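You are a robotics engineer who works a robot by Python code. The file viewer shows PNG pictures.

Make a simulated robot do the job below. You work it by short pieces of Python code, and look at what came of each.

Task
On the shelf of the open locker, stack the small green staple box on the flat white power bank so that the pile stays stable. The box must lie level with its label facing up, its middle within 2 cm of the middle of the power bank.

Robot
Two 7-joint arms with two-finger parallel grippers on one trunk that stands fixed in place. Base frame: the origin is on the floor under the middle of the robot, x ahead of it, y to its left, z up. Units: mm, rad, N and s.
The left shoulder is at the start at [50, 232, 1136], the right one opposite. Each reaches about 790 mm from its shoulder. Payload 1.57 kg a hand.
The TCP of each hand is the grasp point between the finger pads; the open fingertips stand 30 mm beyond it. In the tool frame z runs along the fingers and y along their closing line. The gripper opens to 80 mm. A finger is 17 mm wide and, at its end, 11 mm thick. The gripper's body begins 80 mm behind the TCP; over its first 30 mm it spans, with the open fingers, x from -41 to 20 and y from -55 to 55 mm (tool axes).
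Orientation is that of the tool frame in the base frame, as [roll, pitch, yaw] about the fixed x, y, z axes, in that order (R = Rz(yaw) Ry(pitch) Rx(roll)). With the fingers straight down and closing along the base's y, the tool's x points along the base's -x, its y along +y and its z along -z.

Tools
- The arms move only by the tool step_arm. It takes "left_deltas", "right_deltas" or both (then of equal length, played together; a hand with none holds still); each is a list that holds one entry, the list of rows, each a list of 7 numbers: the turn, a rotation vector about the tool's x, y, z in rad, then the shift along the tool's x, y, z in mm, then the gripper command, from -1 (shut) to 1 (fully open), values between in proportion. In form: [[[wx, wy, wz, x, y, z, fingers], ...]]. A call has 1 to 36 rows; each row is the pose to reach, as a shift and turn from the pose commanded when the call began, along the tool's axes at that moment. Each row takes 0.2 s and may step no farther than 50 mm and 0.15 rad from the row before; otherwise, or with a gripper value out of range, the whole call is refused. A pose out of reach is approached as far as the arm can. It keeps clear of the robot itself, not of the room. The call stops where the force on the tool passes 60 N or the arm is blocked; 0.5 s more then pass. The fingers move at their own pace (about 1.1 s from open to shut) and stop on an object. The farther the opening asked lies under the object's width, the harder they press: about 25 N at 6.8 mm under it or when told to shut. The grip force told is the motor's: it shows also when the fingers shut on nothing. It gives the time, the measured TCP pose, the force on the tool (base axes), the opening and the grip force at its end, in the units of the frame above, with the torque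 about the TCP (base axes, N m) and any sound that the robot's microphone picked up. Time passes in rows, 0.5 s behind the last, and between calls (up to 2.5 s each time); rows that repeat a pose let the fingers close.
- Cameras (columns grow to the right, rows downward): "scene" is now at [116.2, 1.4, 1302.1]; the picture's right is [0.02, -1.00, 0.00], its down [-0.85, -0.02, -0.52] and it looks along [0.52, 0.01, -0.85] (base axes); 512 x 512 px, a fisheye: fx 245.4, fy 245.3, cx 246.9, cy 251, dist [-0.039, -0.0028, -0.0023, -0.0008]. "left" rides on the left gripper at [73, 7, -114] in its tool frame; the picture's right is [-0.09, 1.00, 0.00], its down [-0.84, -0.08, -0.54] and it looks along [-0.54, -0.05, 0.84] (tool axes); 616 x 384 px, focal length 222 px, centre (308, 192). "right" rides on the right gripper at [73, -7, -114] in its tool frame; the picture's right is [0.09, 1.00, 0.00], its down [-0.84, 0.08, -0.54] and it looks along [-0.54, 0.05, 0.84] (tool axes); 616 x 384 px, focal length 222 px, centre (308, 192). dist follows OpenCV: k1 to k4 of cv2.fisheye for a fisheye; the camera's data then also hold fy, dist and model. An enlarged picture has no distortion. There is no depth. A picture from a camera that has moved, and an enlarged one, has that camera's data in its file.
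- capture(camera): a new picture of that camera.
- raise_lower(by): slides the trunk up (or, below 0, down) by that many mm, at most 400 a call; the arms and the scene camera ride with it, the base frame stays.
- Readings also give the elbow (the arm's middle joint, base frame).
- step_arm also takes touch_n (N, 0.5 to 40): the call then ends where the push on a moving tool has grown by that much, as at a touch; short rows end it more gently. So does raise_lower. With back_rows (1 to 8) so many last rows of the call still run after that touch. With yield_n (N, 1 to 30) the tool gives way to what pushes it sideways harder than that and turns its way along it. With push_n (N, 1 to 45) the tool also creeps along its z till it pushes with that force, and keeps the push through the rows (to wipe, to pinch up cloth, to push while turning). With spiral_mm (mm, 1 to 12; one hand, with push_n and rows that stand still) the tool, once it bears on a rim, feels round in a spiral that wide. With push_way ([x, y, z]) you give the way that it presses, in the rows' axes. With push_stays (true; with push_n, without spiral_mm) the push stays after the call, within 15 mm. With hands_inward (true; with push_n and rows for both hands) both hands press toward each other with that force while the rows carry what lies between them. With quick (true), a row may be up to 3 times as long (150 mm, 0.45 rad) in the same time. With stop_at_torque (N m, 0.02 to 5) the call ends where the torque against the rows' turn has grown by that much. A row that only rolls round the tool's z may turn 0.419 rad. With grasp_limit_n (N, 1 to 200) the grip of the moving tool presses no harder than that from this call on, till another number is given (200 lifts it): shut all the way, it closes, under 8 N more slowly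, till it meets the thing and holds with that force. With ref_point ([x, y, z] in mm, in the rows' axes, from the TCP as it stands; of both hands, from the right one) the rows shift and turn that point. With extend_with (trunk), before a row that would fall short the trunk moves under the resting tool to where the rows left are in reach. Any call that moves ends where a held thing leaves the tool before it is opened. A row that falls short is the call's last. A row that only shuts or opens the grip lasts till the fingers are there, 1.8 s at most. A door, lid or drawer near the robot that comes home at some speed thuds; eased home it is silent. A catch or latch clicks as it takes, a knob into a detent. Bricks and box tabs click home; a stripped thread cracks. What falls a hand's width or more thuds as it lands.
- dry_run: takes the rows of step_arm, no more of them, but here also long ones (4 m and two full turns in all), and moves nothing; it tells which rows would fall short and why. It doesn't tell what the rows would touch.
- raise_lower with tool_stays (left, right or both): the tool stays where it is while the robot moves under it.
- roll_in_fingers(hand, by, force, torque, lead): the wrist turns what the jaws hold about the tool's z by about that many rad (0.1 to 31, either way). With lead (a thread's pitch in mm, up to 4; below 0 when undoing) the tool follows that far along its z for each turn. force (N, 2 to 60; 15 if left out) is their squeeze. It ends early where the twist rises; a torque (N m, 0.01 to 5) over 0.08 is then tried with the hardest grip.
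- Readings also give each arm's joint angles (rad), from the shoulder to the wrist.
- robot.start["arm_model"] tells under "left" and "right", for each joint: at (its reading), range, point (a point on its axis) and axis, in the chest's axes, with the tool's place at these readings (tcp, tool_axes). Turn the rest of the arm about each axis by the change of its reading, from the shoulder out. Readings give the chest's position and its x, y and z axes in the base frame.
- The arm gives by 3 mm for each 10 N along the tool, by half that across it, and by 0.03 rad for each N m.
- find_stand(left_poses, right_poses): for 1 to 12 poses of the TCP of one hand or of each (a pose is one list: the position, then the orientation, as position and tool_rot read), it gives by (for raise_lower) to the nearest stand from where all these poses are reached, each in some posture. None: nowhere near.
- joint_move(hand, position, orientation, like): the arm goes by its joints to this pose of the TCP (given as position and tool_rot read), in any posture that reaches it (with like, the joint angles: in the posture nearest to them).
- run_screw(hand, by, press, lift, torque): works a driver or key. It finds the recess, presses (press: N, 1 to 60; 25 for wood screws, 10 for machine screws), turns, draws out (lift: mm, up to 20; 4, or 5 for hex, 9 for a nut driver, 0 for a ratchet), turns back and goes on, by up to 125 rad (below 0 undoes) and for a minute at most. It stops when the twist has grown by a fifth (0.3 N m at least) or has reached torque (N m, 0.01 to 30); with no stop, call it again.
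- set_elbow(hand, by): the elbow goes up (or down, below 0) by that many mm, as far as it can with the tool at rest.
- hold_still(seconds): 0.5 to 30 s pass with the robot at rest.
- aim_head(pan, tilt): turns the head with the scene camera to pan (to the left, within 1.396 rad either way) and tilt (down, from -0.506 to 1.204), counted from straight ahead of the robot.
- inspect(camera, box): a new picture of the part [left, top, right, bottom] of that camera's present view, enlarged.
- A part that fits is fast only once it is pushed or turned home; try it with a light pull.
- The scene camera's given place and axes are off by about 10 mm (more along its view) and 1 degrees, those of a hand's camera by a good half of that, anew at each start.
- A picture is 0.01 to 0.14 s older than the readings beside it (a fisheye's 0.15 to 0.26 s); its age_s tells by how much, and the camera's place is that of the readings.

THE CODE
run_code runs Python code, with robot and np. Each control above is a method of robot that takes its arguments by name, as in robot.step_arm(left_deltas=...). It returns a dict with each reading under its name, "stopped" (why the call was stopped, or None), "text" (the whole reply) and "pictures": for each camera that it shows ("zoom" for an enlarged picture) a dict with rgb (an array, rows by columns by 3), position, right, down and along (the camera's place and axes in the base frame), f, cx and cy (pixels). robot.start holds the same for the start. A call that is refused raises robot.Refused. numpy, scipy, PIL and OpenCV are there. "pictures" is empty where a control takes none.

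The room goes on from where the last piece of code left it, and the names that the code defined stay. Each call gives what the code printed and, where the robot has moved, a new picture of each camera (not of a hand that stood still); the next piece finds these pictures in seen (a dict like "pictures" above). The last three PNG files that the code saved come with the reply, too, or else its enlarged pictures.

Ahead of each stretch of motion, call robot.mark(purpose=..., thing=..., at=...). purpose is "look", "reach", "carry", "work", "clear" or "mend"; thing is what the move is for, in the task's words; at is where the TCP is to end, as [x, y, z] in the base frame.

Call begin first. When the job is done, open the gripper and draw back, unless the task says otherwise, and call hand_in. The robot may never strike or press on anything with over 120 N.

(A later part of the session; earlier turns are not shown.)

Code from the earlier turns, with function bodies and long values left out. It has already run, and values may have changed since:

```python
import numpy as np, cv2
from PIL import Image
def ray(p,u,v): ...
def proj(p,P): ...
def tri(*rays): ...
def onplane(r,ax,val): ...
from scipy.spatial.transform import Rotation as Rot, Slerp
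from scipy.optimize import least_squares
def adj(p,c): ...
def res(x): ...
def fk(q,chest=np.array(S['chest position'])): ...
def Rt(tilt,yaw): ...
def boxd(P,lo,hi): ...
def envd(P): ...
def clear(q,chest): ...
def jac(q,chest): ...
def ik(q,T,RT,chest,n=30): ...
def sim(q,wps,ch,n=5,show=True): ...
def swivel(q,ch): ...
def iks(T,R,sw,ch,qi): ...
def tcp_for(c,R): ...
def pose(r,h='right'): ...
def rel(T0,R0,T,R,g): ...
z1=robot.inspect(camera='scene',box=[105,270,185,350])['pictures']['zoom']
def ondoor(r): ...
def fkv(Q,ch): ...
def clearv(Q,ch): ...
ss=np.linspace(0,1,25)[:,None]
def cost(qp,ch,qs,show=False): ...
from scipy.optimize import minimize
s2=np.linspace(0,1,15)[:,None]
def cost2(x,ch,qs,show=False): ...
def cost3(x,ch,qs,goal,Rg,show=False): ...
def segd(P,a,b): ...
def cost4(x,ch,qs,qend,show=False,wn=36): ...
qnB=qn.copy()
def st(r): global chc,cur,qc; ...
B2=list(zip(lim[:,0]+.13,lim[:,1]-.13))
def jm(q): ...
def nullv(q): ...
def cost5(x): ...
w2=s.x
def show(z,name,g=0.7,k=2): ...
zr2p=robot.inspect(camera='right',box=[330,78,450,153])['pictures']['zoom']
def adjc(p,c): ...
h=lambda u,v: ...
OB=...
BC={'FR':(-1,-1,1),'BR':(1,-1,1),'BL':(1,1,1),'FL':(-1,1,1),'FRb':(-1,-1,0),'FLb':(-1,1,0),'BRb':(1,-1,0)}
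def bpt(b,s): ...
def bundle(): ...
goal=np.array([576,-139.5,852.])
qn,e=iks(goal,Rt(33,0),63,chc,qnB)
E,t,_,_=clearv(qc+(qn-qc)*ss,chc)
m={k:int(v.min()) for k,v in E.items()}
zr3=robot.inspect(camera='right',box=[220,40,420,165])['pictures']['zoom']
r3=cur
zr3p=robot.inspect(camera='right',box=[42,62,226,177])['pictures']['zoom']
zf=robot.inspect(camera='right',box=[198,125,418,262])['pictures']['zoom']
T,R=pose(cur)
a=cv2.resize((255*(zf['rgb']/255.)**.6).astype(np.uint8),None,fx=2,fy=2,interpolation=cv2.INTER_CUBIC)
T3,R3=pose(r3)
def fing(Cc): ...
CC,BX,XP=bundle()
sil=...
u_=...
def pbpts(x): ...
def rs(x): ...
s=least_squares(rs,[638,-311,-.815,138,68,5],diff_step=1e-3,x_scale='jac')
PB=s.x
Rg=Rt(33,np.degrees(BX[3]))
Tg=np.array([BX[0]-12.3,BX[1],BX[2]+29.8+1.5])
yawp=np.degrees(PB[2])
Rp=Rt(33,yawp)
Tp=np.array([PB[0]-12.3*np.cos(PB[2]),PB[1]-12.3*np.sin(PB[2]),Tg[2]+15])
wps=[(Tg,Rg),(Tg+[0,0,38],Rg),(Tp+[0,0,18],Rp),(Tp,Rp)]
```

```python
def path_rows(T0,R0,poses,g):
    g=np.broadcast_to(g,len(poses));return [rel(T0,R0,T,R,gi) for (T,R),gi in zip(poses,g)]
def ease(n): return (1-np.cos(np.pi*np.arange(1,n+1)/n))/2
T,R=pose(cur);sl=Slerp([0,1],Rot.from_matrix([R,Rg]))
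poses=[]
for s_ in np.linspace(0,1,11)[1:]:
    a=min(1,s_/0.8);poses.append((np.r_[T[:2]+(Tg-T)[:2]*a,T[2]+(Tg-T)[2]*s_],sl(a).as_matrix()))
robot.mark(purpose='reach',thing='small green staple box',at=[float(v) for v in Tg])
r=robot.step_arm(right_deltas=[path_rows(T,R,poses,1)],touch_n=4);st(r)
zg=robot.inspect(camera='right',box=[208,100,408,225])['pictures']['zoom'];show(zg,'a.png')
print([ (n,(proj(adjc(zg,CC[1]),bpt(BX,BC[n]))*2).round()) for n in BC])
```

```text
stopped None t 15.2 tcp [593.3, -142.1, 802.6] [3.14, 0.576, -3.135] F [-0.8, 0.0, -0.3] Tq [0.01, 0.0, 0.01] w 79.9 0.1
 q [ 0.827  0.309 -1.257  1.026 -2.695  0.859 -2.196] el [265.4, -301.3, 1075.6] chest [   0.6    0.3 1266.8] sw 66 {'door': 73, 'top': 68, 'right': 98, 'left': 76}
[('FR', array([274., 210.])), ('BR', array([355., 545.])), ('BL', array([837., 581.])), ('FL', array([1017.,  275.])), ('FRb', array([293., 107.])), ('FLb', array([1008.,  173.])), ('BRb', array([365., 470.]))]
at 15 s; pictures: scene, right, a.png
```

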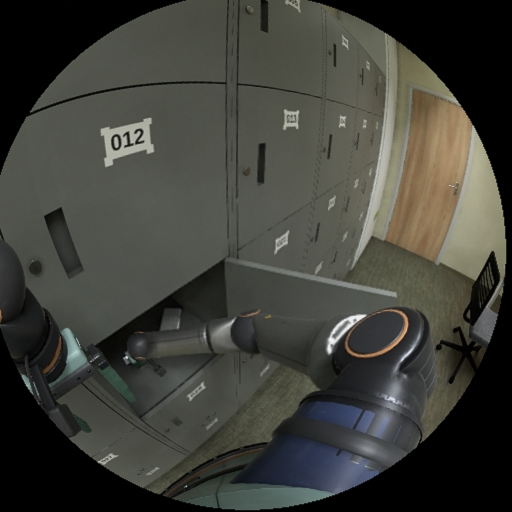

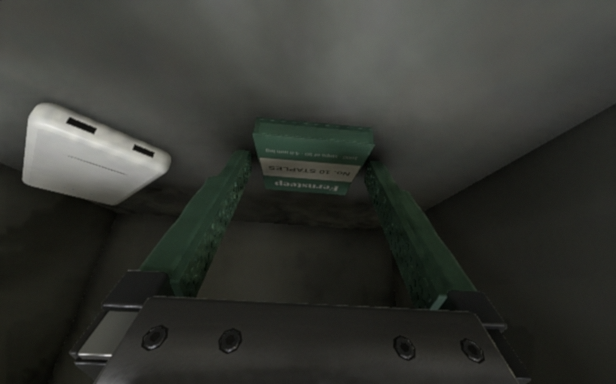

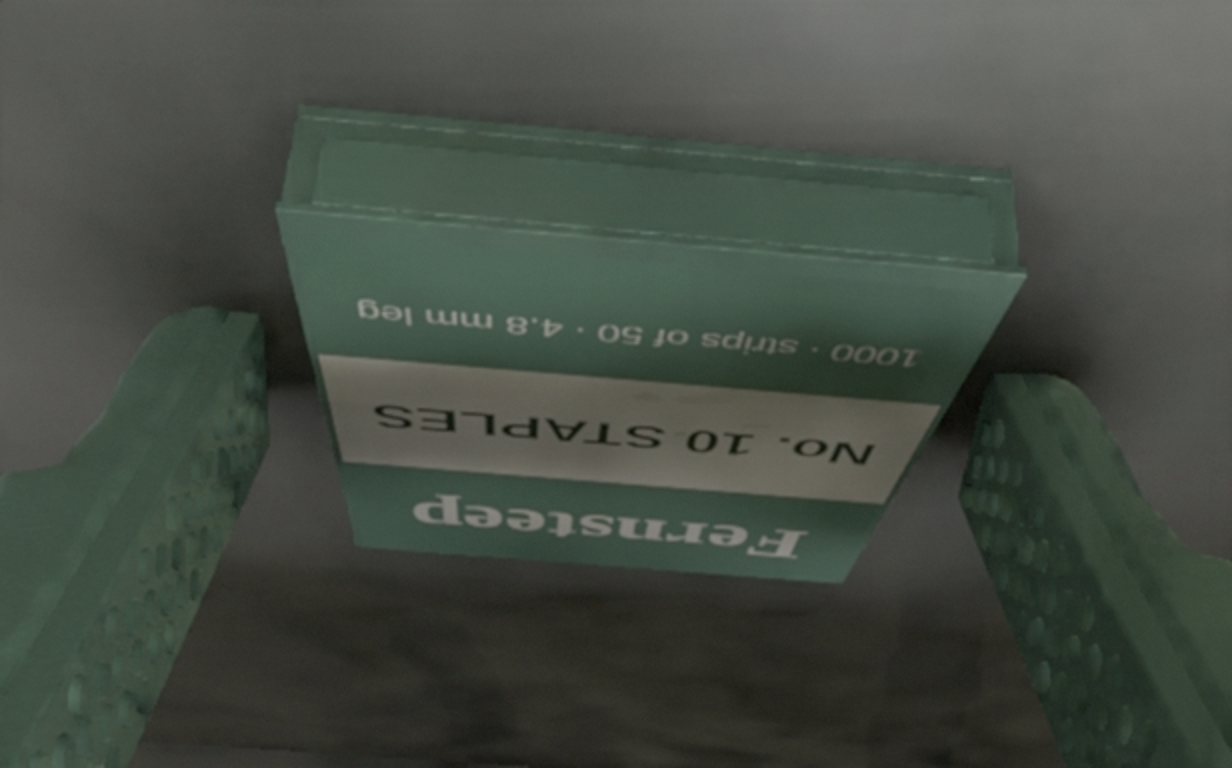

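```python
robot.mark(purpose='reach',thing='small green staple box',at=[593,-140,802.5])
r=robot.step_arm(right_deltas=[[[0,0,0,0,2,0,-1]]],grasp_limit_n=15);st(r)
zg2=robot.inspect(camera='right',box=[208,100,408,225])['pictures']['zoom'];show(zg2,'a.png')
```

```text
stopped None t 16.1 tcp [593.1, -139.1, 801.7] [3.14, 0.576, -3.135] F [0.7, 0.1, -0.2] Tq [0.03, -0.01, 0.01] w 65.6 9.0
 q [ 0.827  0.302 -1.257  1.021 -2.697  0.859 -2.194] el [263.1, -300.4, 1077.0] chest [   0.5    0.3 1266.8] sw 66 {'door': 74, 'top': 68, 'right': 99, 'left': 73}
at 16 s; pictures: scene, right, a.png
```

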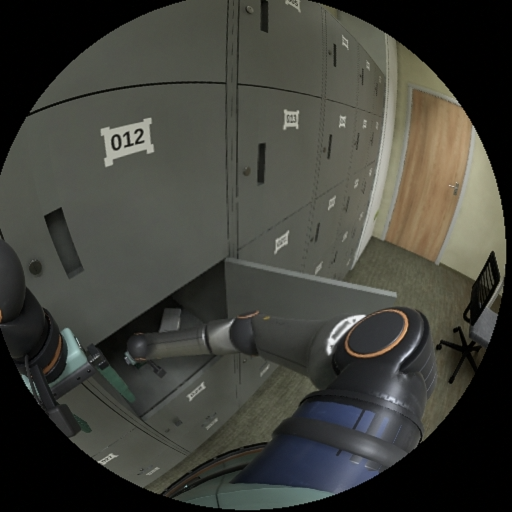

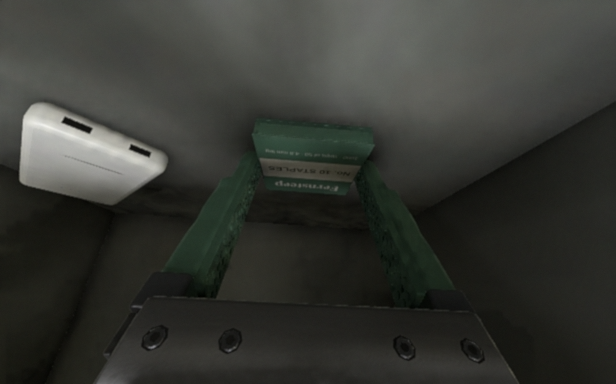

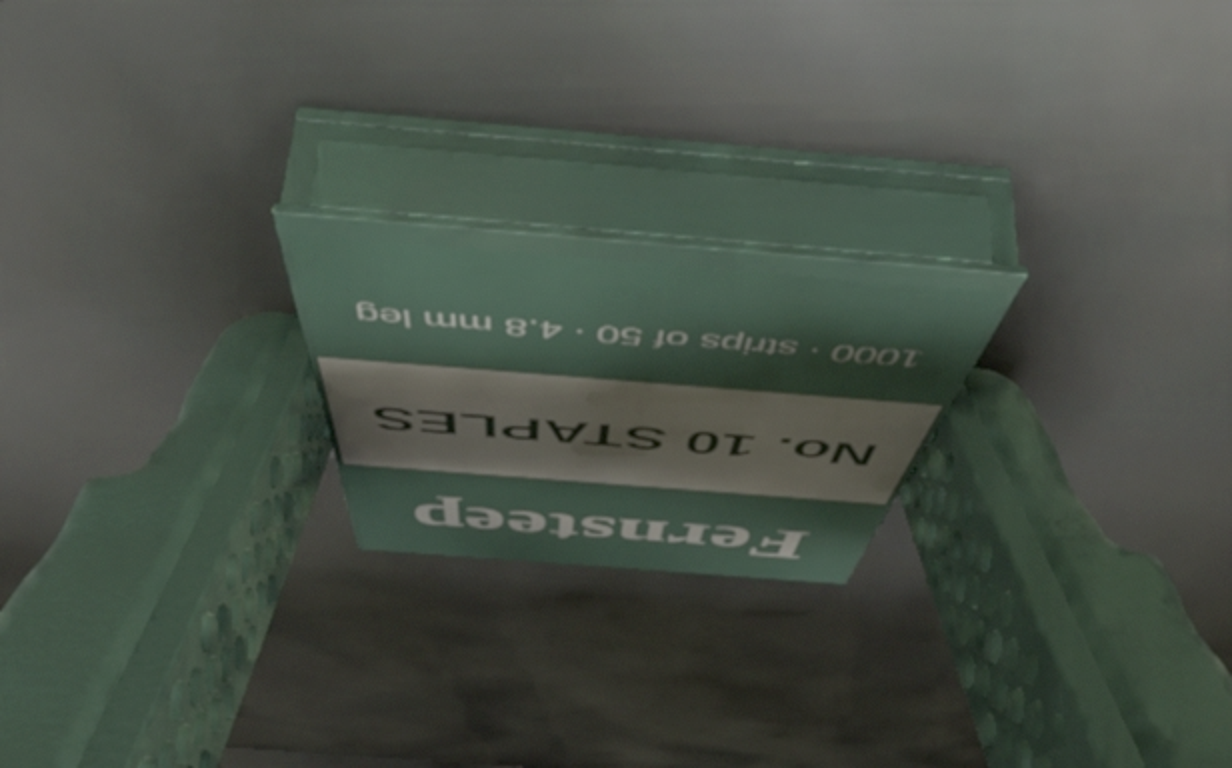

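```python
T,R=pose(cur);Tgr,Rgr=T.copy(),R.copy()
off=BX[0]-T[0];ztop=786.3
Tp=np.array([PB[0]-off*np.cos(PB[2]),PB[1]-off*np.sin(PB[2]),ztop+T[2]-BX[2]])
dyaw=PB[2]-0.004
sm=lambda x:(1-np.cos(np.pi*np.clip(x,0,1)))/2
poses=[];N=17
for i in range(1,N+1):
    a=sm((i-3)/(N-3));z=T[2]+40*sm(i/6)+(Tp[2]+12-T[2]-40)*sm((i-11)/(N-11))
    poses.append((np.r_[T[:2]+(Tp-T)[:2]*a,z],Rot.from_euler('z',dyaw*a).as_matrix()@R))
q=qc.copy();mins=[]
for Tt,Rr in poses:
    q,e=ik(q,Tt,Rr,chc);mins.append(min(clear(q,chc).values()))
print(Tp,mins,q)
rows=path_rows(T,R,poses,-1);d=robot.dry_run(right_deltas=[rows])['text'];print(d)
assert min(mins)>18 and 'every row is in reach' in d
robot.mark(purpose='carry',thing='small green staple box',at=[float(v) for v in Tp])
r=robot.step_arm(right_deltas=[rows]);st(r)
zh=robot.inspect(camera='right',box=[188,70,428,220])['pictures']['zoom'];show(zh,'a.png')
```

```text
[ 631.49  -303.648  816.886] [67, 63, 57, 50, 46, 43, 43, 42, 40, 38, 36, 33, 32, 29, 26, 24, 24] [ 0.956  0.237 -1.083  0.587 -2.762  1.049 -1.776]
every row is in reach
stopped None t 19.9 tcp [631.1, -302.2, 829.8] [-3.14, 0.583, 2.328] F [-0.1, 0.1, 0.6] Tq [0.02, 0.01, 0.0] w 64.9 14.5
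 q [ 1.033  0.262 -1.374  0.592 -2.548  1.019 -1.679] el [303.2, -288.3, 1122.1] chest [   0.5    0.3 1267. ] sw 78 {'door': 60, 'top': 9, 'right': 30, 'left': 161}
at 20 s; pictures: scene, right, a.png
```

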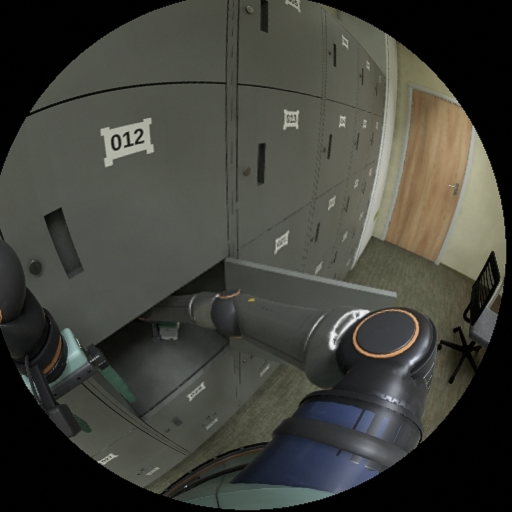

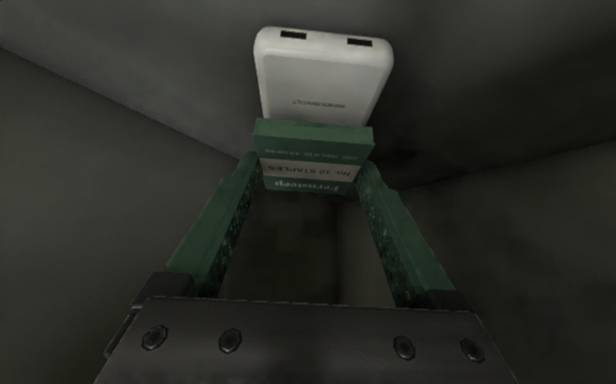

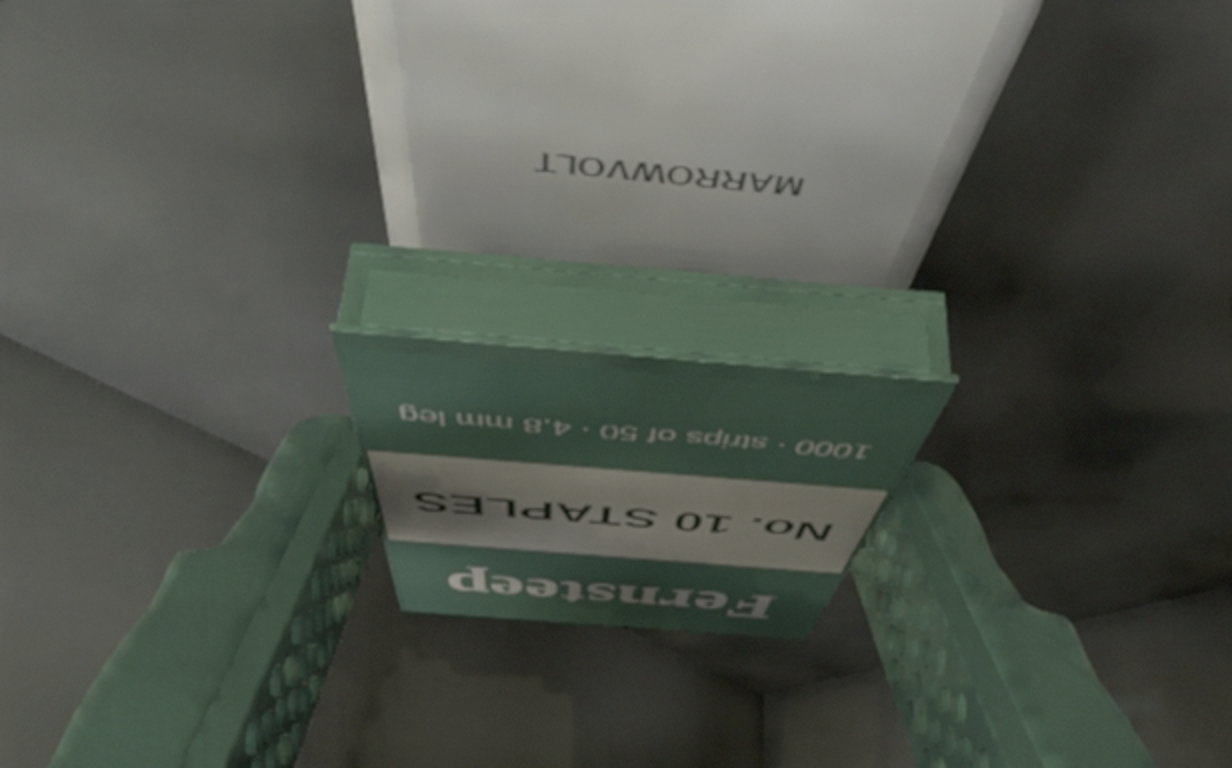

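```python
def edge_gap(q):
    p=fk(q,chc)[2];s=np.linspace(0,1,30)[:,None];P=np.r_[p[3]+(p[4]-p[3])*s,p[4]+(p[5]-p[4])*s]
    return round(float(np.minimum(np.hypot(P[:,0]-413,P[:,2]-1137),np.hypot(P[:,0]-430,P[:,2]-1128)).min()))
print('forearm axis to top edge',edge_gap(qc))
def fitbox(views,x0):
    def f(x):
        Rb=Rot.from_euler('xyz',x[3:]).as_matrix();r=[]
        for i,p,cs in views:
            p=adjc(p,CC[i])
            for n,uv in cs.items():
                s=BC[n];r+=list(proj(p,x[:3]+Rb@[s[0]*BX[4]/2,s[1]*BX[5]/2,s[2]*BX[6]])-h(*uv))
        return r
    s=least_squares(f,x0);print('box bottom middle',s.x[:3],'rpy deg',np.degrees(s.x[3:]),'res',np.abs(s.fun).mean());return s.x
fitbox([(1,zg2,dict(FR=(273,210),FL=(1027,273),BR=(360,549),BL=(847,584),FRb=(297,108),FLb=(1008,170)))],[604,-140,771,0,0,0])
xb=fitbox([(1,zh,dict(FR=(330,329),FL=(958,379),BR=(402,611),BL=(809,638),FRb=(351,243),FLb=(944,293)))],[639,-312,799,0,0,-.81])
pr=adjc(seen['right'],CC[1]) if False else adjc(cur['pictures']['right'],CC[1]) if 'right' in cur['pictures'] else adjc(seen['right'],CC[1])
print('txt',onplane(ray(adjc(zh,CC[1]),*h(670,174)),2,786.2),XP['txt'])
print('usb',onplane(ray(pr,293.5,35),2,778.8),XP['usb1'],onplane(ray(pr,359.5,42.5),2,778.8),XP['usb2'])
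zz=robot.inspect(camera='scene',box=[120,240,270,360])['pictures']['zoom']
```

```text
forearm axis to top edge 62
box bottom middle [ 604.307 -136.928  771.544] rpy deg [ 0.039 -0.441  0.454] res 0.8388599079786422
box bottom middle [ 640.462 -310.572  798.719] rpy deg [ -0.144  -0.696 -46.528] res 0.7082583658254032
txt [ 615.949 -282.509  786.2  ] [ 613.81  -283.981  786.145]
usb [ 582.978 -269.676  778.8  ] [ 579.873 -270.969  778.845] [ 605.202 -249.1    778.8  ] [ 602.203 -250.292  778.762]
at 20 s; pictures: 043_zoom.png
```

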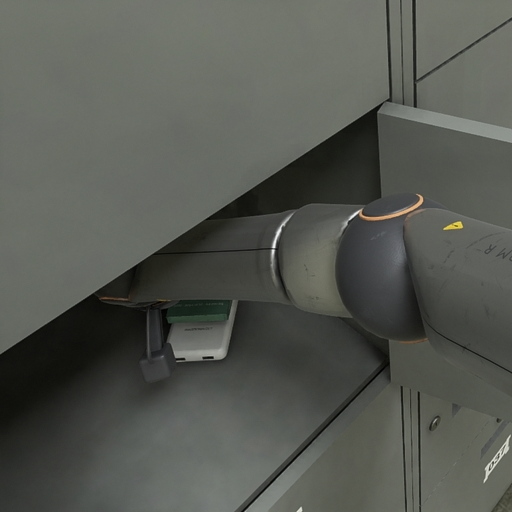

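```python
T,R=pose(cur)
poses=[(T+[0.8*min(1,d/9),0,-d],R@Rot.from_rotvec([0,0.005*min(1,d/9),0]).as_matrix()) for d in(3,6,8.5,10.3,11.4,12.2,13,13.8,14.6,15.4)]
robot.mark(purpose='carry',thing='small green staple box',at=[632,-302,817])
r=robot.step_arm(right_deltas=[path_rows(T,R,poses,-1)],touch_n=2);st(r);print(edge_gap(qc),r['text'][:300])
zi=robot.inspect(camera='right',box=[188,70,428,220])['pictures']['zoom'];show(zi,'a.png')
```

```text
stopped stopped in row 7 (right hand): the force on the tool changed by as much as was asked; the commanded pose now lies on the row's line, as far along as the tool got t 21.8 tcp [631.1, -303.1, 818.3] [-3.141, 0.573, 2.326] F [0.2, -0.3, -0.4] Tq [0.03, -0.01, -0.03] w 64.9 14.1
 q [ 1.026  0.215 -1.37   0.49  -2.532  0.962 -1.712] el [302.6, -276.4, 1119.7] chest [   0.4    0.4 1267. ] sw 78 {'door': 68, 'top': 13, 'right': 31, 'left': 161}
67 clock: 21.8
left_position: [284.9, -6.6, 1179.6]
left_tool_rot: [3.141, -0.001, -3.141]
left_contact_force: [0.2, -1.4, -0.2]
left_wrist_torque: [-0.01, 0.03, -0.02]
left_gripper_width: 80.2
left_gripper_force: 0.0
left_joint angles: [1.826, 0.202, -1.367, 1.96, -1.239, 1.703, -1.335]
left_elbow: [3
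at 22 s; pictures: scene, right, a.png
```

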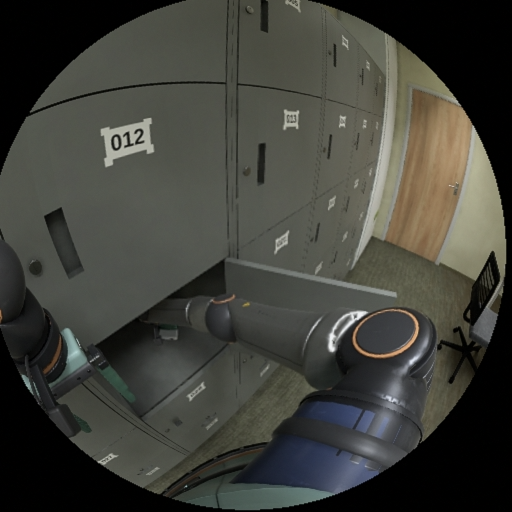

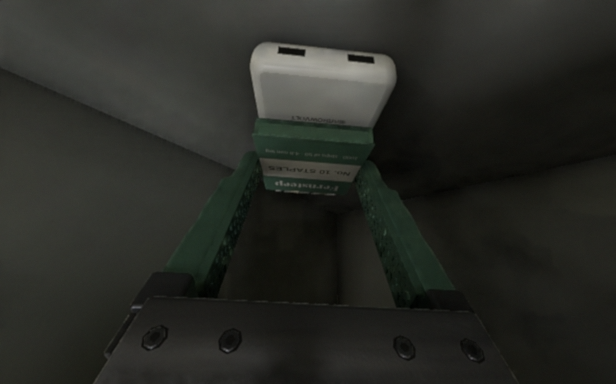

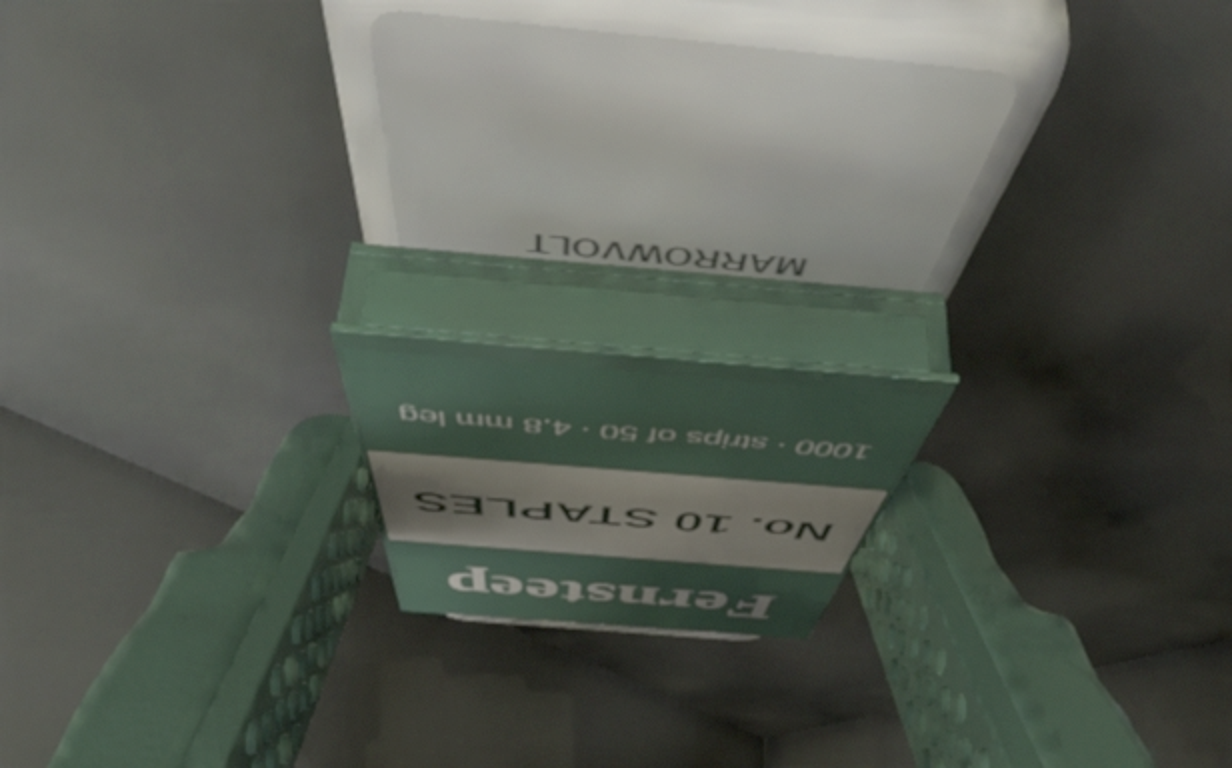

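```python
T,R=pose(cur);hd=np.array([np.cos(PB[2]),np.sin(PB[2]),0])
for back,up in((0,0),(30,14),(60,24),(90,32),(120,40)):
    for sw in(70,78,88):
        q,e=iks(T-hd*back+[0,0,up],R,sw,chc,qc);print(back,up,sw,q.round(2),clear(q,chc),edge_gap(q))
qs=sim(qc,[(T-hd*60+[0,0,24],R)],chc,n=2)
def cost6(x,qs,show=False):
    Q=qs+(x-qs)*s2;E,t,R,p=clearv(Q,chc);c=0;u=s2[:,0]
    for k,v in E.items():
        want=np.minimum(38 if k not in('body','shelf','left') else 45,v[0]+u*45); c+=6*(np.maximum(want-v,0)**2).sum()
    c+=20*(np.maximum(t[0,2]+u*25-t[:,2],0)**2).sum()+.5*max(t[-1,0]-460,0)**2+1500*Rot.from_matrix(R[0].T@R[-1]).magnitude()**2+2*np.linalg.norm(t[-1]-t[0])
    if show:
        for i in range(0,15,2): print(t[i].round(),R[i][:,2].round(2),'el',p[i,3].round(),{k:int(v[i]) for k,v in E.items()},edge_gap(Q[i]))
    return c
for x0 in(w2,np.array([.7,.5,-1.,1.7,-2.7,1.7,-1.6])):
    s=minimize(cost6,x0,args=(qs,),method='L-BFGS-B',bounds=B2);print(s.fun,s.x);cost6(s.x,qs,True)
```

```text
0 0 70 [ 0.99  0.21 -1.22  0.49 -2.65  0.98 -1.75] {'door': 71, 'top': 19, 'right': 30, 'left': 162} 73
0 0 78 [ 1.03  0.22 -1.37  0.49 -2.53  0.97 -1.71] {'door': 68, 'top': 13, 'right': 30, 'left': 162} 67
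0 0 88 [ 1.07  0.22 -1.55  0.49 -2.39  0.94 -1.67] {'door': 66, 'top': 5, 'right': 30, 'left': 162} 60
30 14 70 [ 0.95  0.32 -1.24  0.81 -2.69  1.16 -1.63] {'door': 61, 'top': 27, 'right': 52, 'left': 140} 77
30 14 78 [ 1.01  0.33 -1.38  0.81 -2.58  1.13 -1.57] {'door': 57, 'top': 16, 'right': 52, 'left': 140} 68
30 14 88 [ 1.08  0.34 -1.57  0.81 -2.45  1.09 -1.51] {'door': 53, 'top': 3, 'right': 52, 'left': 140} 57
60 24 70 [ 0.93  0.37 -1.26  1.01 -2.7   1.27 -1.54] {'door': 52, 'top': 29, 'right': 68, 'left': 118} 78
60 24 78 [ 1.    0.38 -1.41  1.01 -2.6   1.24 -1.48] {'door': 46, 'top': 18, 'right': 63, 'left': 118} 69
60 24 88 [ 1.09  0.39 -1.59  1.01 -2.48  1.19 -1.4 ] {'door': 41, 'top': 3, 'right': 58, 'left': 118} 55
90 32 70 [ 0.92  0.39 -1.29  1.15 -2.71  1.37 -1.46] {'door': 47, 'top': 30, 'right': 75, 'left': 96} 78
90 32 78 [ 1.    0.41 -1.43  1.15 -2.61  1.33 -1.39] {'door': 40, 'top': 19, 'right': 68, 'left': 96} 69
90 32 88 [ 1.1   0.41 -1.62  1.15 -2.49  1.28 -1.31] {'door': 35, 'top': 3, 'right': 62, 'left': 96} 55
120 40 70 [ 0.92  0.4  -1.32  1.27 -2.71  1.45 -1.39] {'door': 45, 'top': 29, 'right': 82, 'left': 75} 77
120 40 78 [ 1.    0.42 -1.47  1.27 -2.61  1.42 -1.31] {'door': 38, 'top': 18, 'right': 74, 'left': 75} 69
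120 40 88 [ 1.11  0.42 -1.65  1.27 -2.49  1.36 -1.22] {'door': 33, 'top': 3, 'right': 67, 'left': 75} 55
[ 611. -281.  830.] [ 1.01  0.33 -1.39  0.8  -2.58  1.12 -1.57] el [ 293. -308. 1118.] {'door': 58, 'top': 17, 'right': 52, 'left': 140} 0.0
[ 590. -259.  842.] [ 1.    0.38 -1.4   1.01 -2.61  1.24 -1.48] el [ 288. -323. 1118.] {'door': 46, 'top': 19, 'right': 63, 'left': 118} 0.0
2243.3951981403397 [ 1.081  0.416 -1.95   1.749 -2.732  1.877 -0.527]
[ 590. -259.  842.] [ 0.37 -0.4  -0.84] el [ 288. -323. 1118.] {'door': 44, 'top': 18, 'right': 63, 'left': 118, 'shelf': 37, 'lhand': 184, 'body': 151} 69
[ 570. -243.  846.] [ 0.37 -0.44 -0.82] el [ 288. -325. 1119.] {'door': 43, 'top': 21, 'right': 71, 'left': 96, 'shelf': 40, 'lhand': 180, 'body': 151} 72
[ 548. -230.  849.] [ 0.38 -0.48 -0.79] el [ 289. -326. 1121.] {'door': 41, 'top': 25, 'right': 78, 'left': 76, 'shelf': 43, 'lhand': 162, 'body': 152} 77
[ 524. -220.  852.] [ 0.4  -0.51 -0.76] el [ 290. -327. 1123.] {'door': 40, 'top': 32, 'right': 82, 'left': 58, 'shelf': 47, 'lhand': 143, 'body': 154} 83
[ 498. -213.  856.] [ 0.42 -0.55 -0.73] el [ 290. -329. 1125.] {'door': 38, 'top': 39, 'right': 80, 'left': 44, 'shelf': 52, 'lhand': 124, 'body': 155} 92
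[ 471. -209.  860.] [ 0.44 -0.58 -0.69] el [ 291. -330. 1127.] {'door': 37, 'top': 47, 'right': 79, 'left': 40, 'shelf': 56, 'lhand': 107, 'body': 156} 100
[ 444. -208.  866.] [ 0.47 -0.6  -0.65] el [ 291. -332. 1128.] {'door': 35, 'top': 56, 'right': 78, 'left': 52, 'shelf': 61, 'lhand': 95, 'body': 144} 109
[ 416. -210.  873.] [ 0.5  -0.62 -0.61] el [ 291. -334. 1130.] {'door': 33, 'top': 65, 'right': 77, 'left': 77, 'shelf': 71, 'lhand': 88, 'body': 111} 117
2449.317260409212 [ 0.881  0.455 -1.414  1.631 -2.732  1.877 -0.89 ]
[ 590. -259.  842.] [ 0.37 -0.4  -0.84] el [ 288. -323. 1118.] {'door': 44, 'top': 18, 'right': 63, 'left': 118, 'shelf': 37, 'lhand': 184, 'body': 151} 69
[ 571. -248.  844.] [ 0.35 -0.42 -0.84] el [ 284. -326. 1114.] {'door': 42, 'top': 23, 'right': 69, 'left': 102, 'shelf': 38, 'lhand': 186, 'body': 151} 73
[ 551. -238.  847.] [ 0.33 -0.44 -0.84] el [ 281. -329. 1111.] {'door': 41, 'top': 27, 'right': 74, 'left': 88, 'shelf': 41, 'lhand': 173, 'body': 151} 77
[ 531. -230.  852.] [ 0.31 -0.46 -0.83] el [ 278. -332. 1108.] {'door': 39, 'top': 31, 'right': 80, 'left': 74, 'shelf': 46, 'lhand': 158, 'body': 151} 81
[ 511. -222.  859.] [ 0.3  -0.49 -0.82] el [ 274. -335. 1104.] {'door': 38, 'top': 34, 'right': 85, 'left': 63, 'shelf': 53, 'lhand': 141, 'body': 152} 84
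[ 491. -216.  867.] [ 0.3  -0.51 -0.81] el [ 270. -338. 1101.] {'door': 37, 'top': 37, 'right': 91, 'left': 53, 'shelf': 61, 'lhand': 121, 'body': 152} 87
[ 470. -212.  876.] [ 0.29 -0.54 -0.79] el [ 267. -341. 1098.] {'door': 35, 'top': 39, 'right': 96, 'left': 44, 'shelf': 71, 'lhand': 100, 'body': 152} 88
[ 450. -209.  886.] [ 0.29 -0.56 -0.78] el [ 263. -343. 1096.] {'door': 34, 'top': 36, 'right': 101, 'left': 40, 'shelf': 80, 'lhand': 80, 'body': 152} 89
at 22 s; pictures: none, as the robot has not moved
```

```python
T,R=pose(cur);qx=np.array([1.06,0.415,-1.87,1.70,-2.70,1.82,-0.61])
robot.mark(purpose='clear',thing='small green staple box',at=[float(v) for v in fk(qx,chc)[0].round()])
poses=[(T,R)]+[(T-hd*b+[0,0,u],R) for b,u in((2,2),(9,8),(21,15),(36,20),(50,23))]
r=robot.step_arm(right_deltas=[path_rows(T,R,poses,1)]);st(r);print(edge_gap(qc))
Q=qc+(qx-qc)*ss;E,t,_,_=clearv(Q,chc);m={k:int(v.min()) for k,v in E.items()};eg=min(edge_gap(q) for q in Q);print(m,eg,t[::6].round())
assert r['stopped'] is None and r['right_gripper_width']>76 and eg>52 and m['door']>28 and m['left']>28 and t[:,2].min()>t[0,2]-2
r=jm(qx)
zk=robot.inspect(camera='scene',box=[142,295,198,351])['pictures']['zoom'];show(zk,'a.png')
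c=proj(robot.capture(camera='right')['pictures']['right'],[640,-311,785]);print(c)
zm=robot.inspect(camera='right',box=[int(c[0]-64),int(c[1]-44),int(c[0]+64),int(c[1]+36)])['pictures']['zoom'];show(zm,'b.png')
```

```text
stopped None t 23.9 tcp [598.0, -267.6, 841.9] [-3.141, 0.573, 2.326] F [0.2, -0.3, 0.5] Tq [-0.03, 0.01, 0.02] w 79.9 0.0
 q [ 1.007  0.372 -1.405  0.951 -2.592  1.208 -1.506] el [288.9, -321.6, 1119.1] chest [   0.5    0.3 1267. ] sw 78 {'door': 48, 'top': 16, 'right': 60, 'left': 126}
67
{'door': 34, 'top': 16, 'right': 60, 'left': 37, 'shelf': 35, 'lhand': 85, 'body': 129} 67 [[ 598. -267.  841.]
 [ 563. -238.  846.]
 [ 522. -217.  850.]
 [ 475. -204.  857.]
 [ 427. -201.  867.]]
stopped None t 25.7 tcp [426.2, -202.0, 867.0] [3.02, 0.836, 2.076] F [0.3, 0.3, 0.1] Tq [0.01, -0.01, 0.02] w 79.9 0.0
 q [ 1.204  0.367 -2.054  1.709 -2.555  1.745 -0.476] el [309.5, -321.1, 1155.9] chest [   0.6    0.3 1266.3] sw 99 {'door': 42, 'top': 40, 'right': 69, 'left': 61}
[369.622 161.582]
at 26 s; pictures: scene, right, a.png, b.png
```

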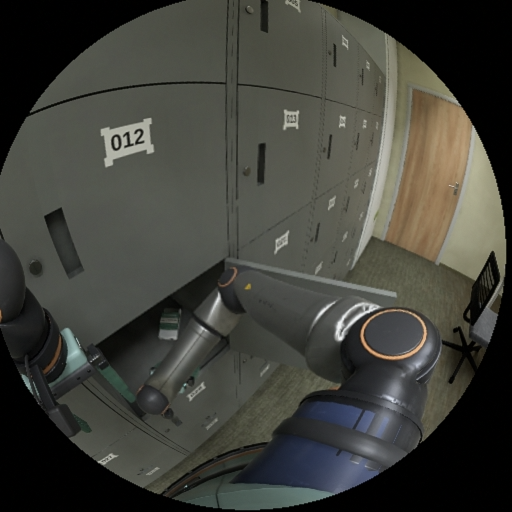

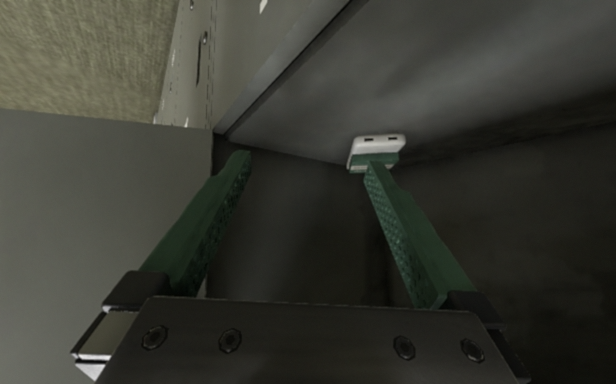

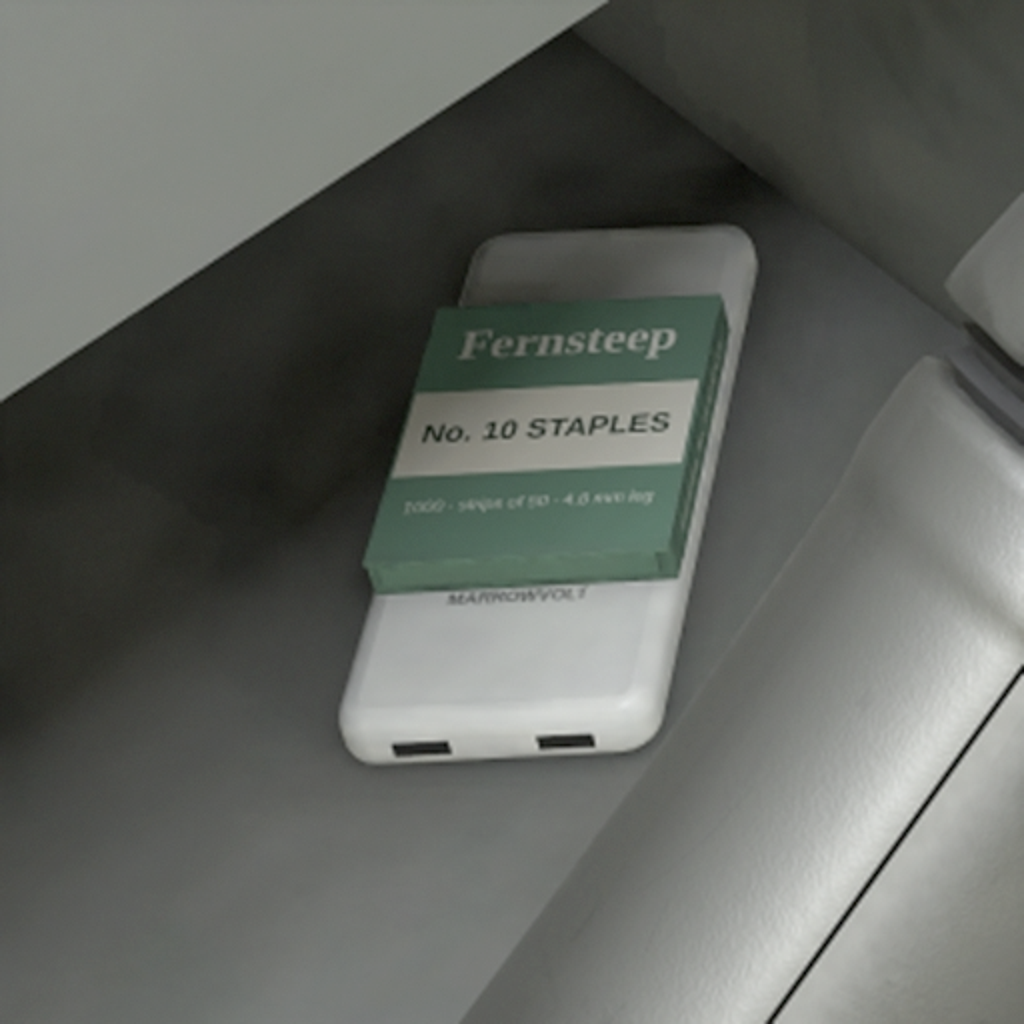

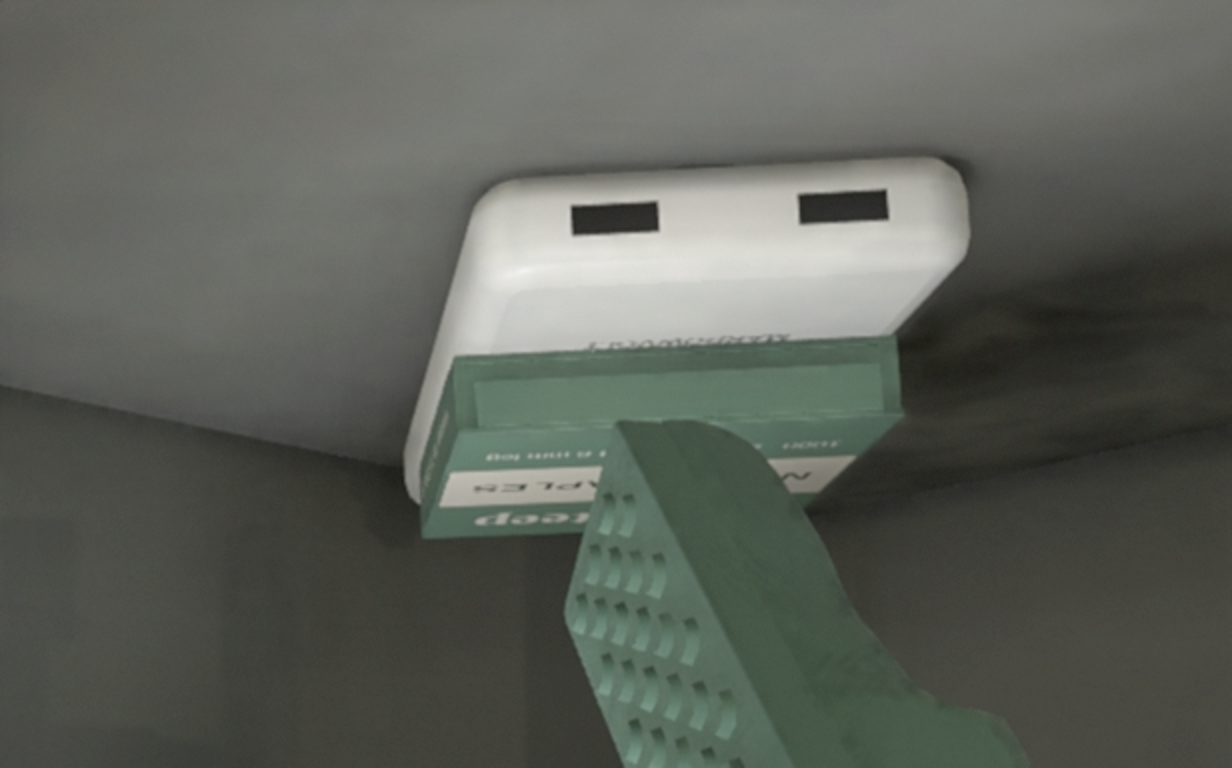

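```python
xb=fitbox([(2,zk,dict(FR=(668,551),FL=(362,567),BR=(721,295),BL=(437,309),FRb=(678,578),FLb=(375,594))),(1,zm,dict(FR=(457,431),FL=(904,414),BR=(422,539),FRb=(453,358),FLb=(895,336)))],[639,-312,787,0,0,-.81])
print('offset to power bank middle',xb[:2]-PB[:2])
print([tri(ray(adjc(zk,CC[2]),*h(*a)),ray(adjc(zm,CC[1]),*h(*b)))[0]-XP[n] for n,a,b in(('usb1',(566,742),(615,218)),('usb2',(422,749),(843,207)))])
```

```text
box bottom middle [ 638.131 -310.064  787.14 ] rpy deg [ -0.044  -0.098 -46.67 ] res 1.1591700567238725
offset to power bank middle [-1.125  1.817]
[array([ 0.915,  1.607, -0.165]), array([0.666, 1.652, 0.128])]
at 26 s; pictures: none, as the robot has not moved
```

Request:
hand_in()

```text
Handed in.
```

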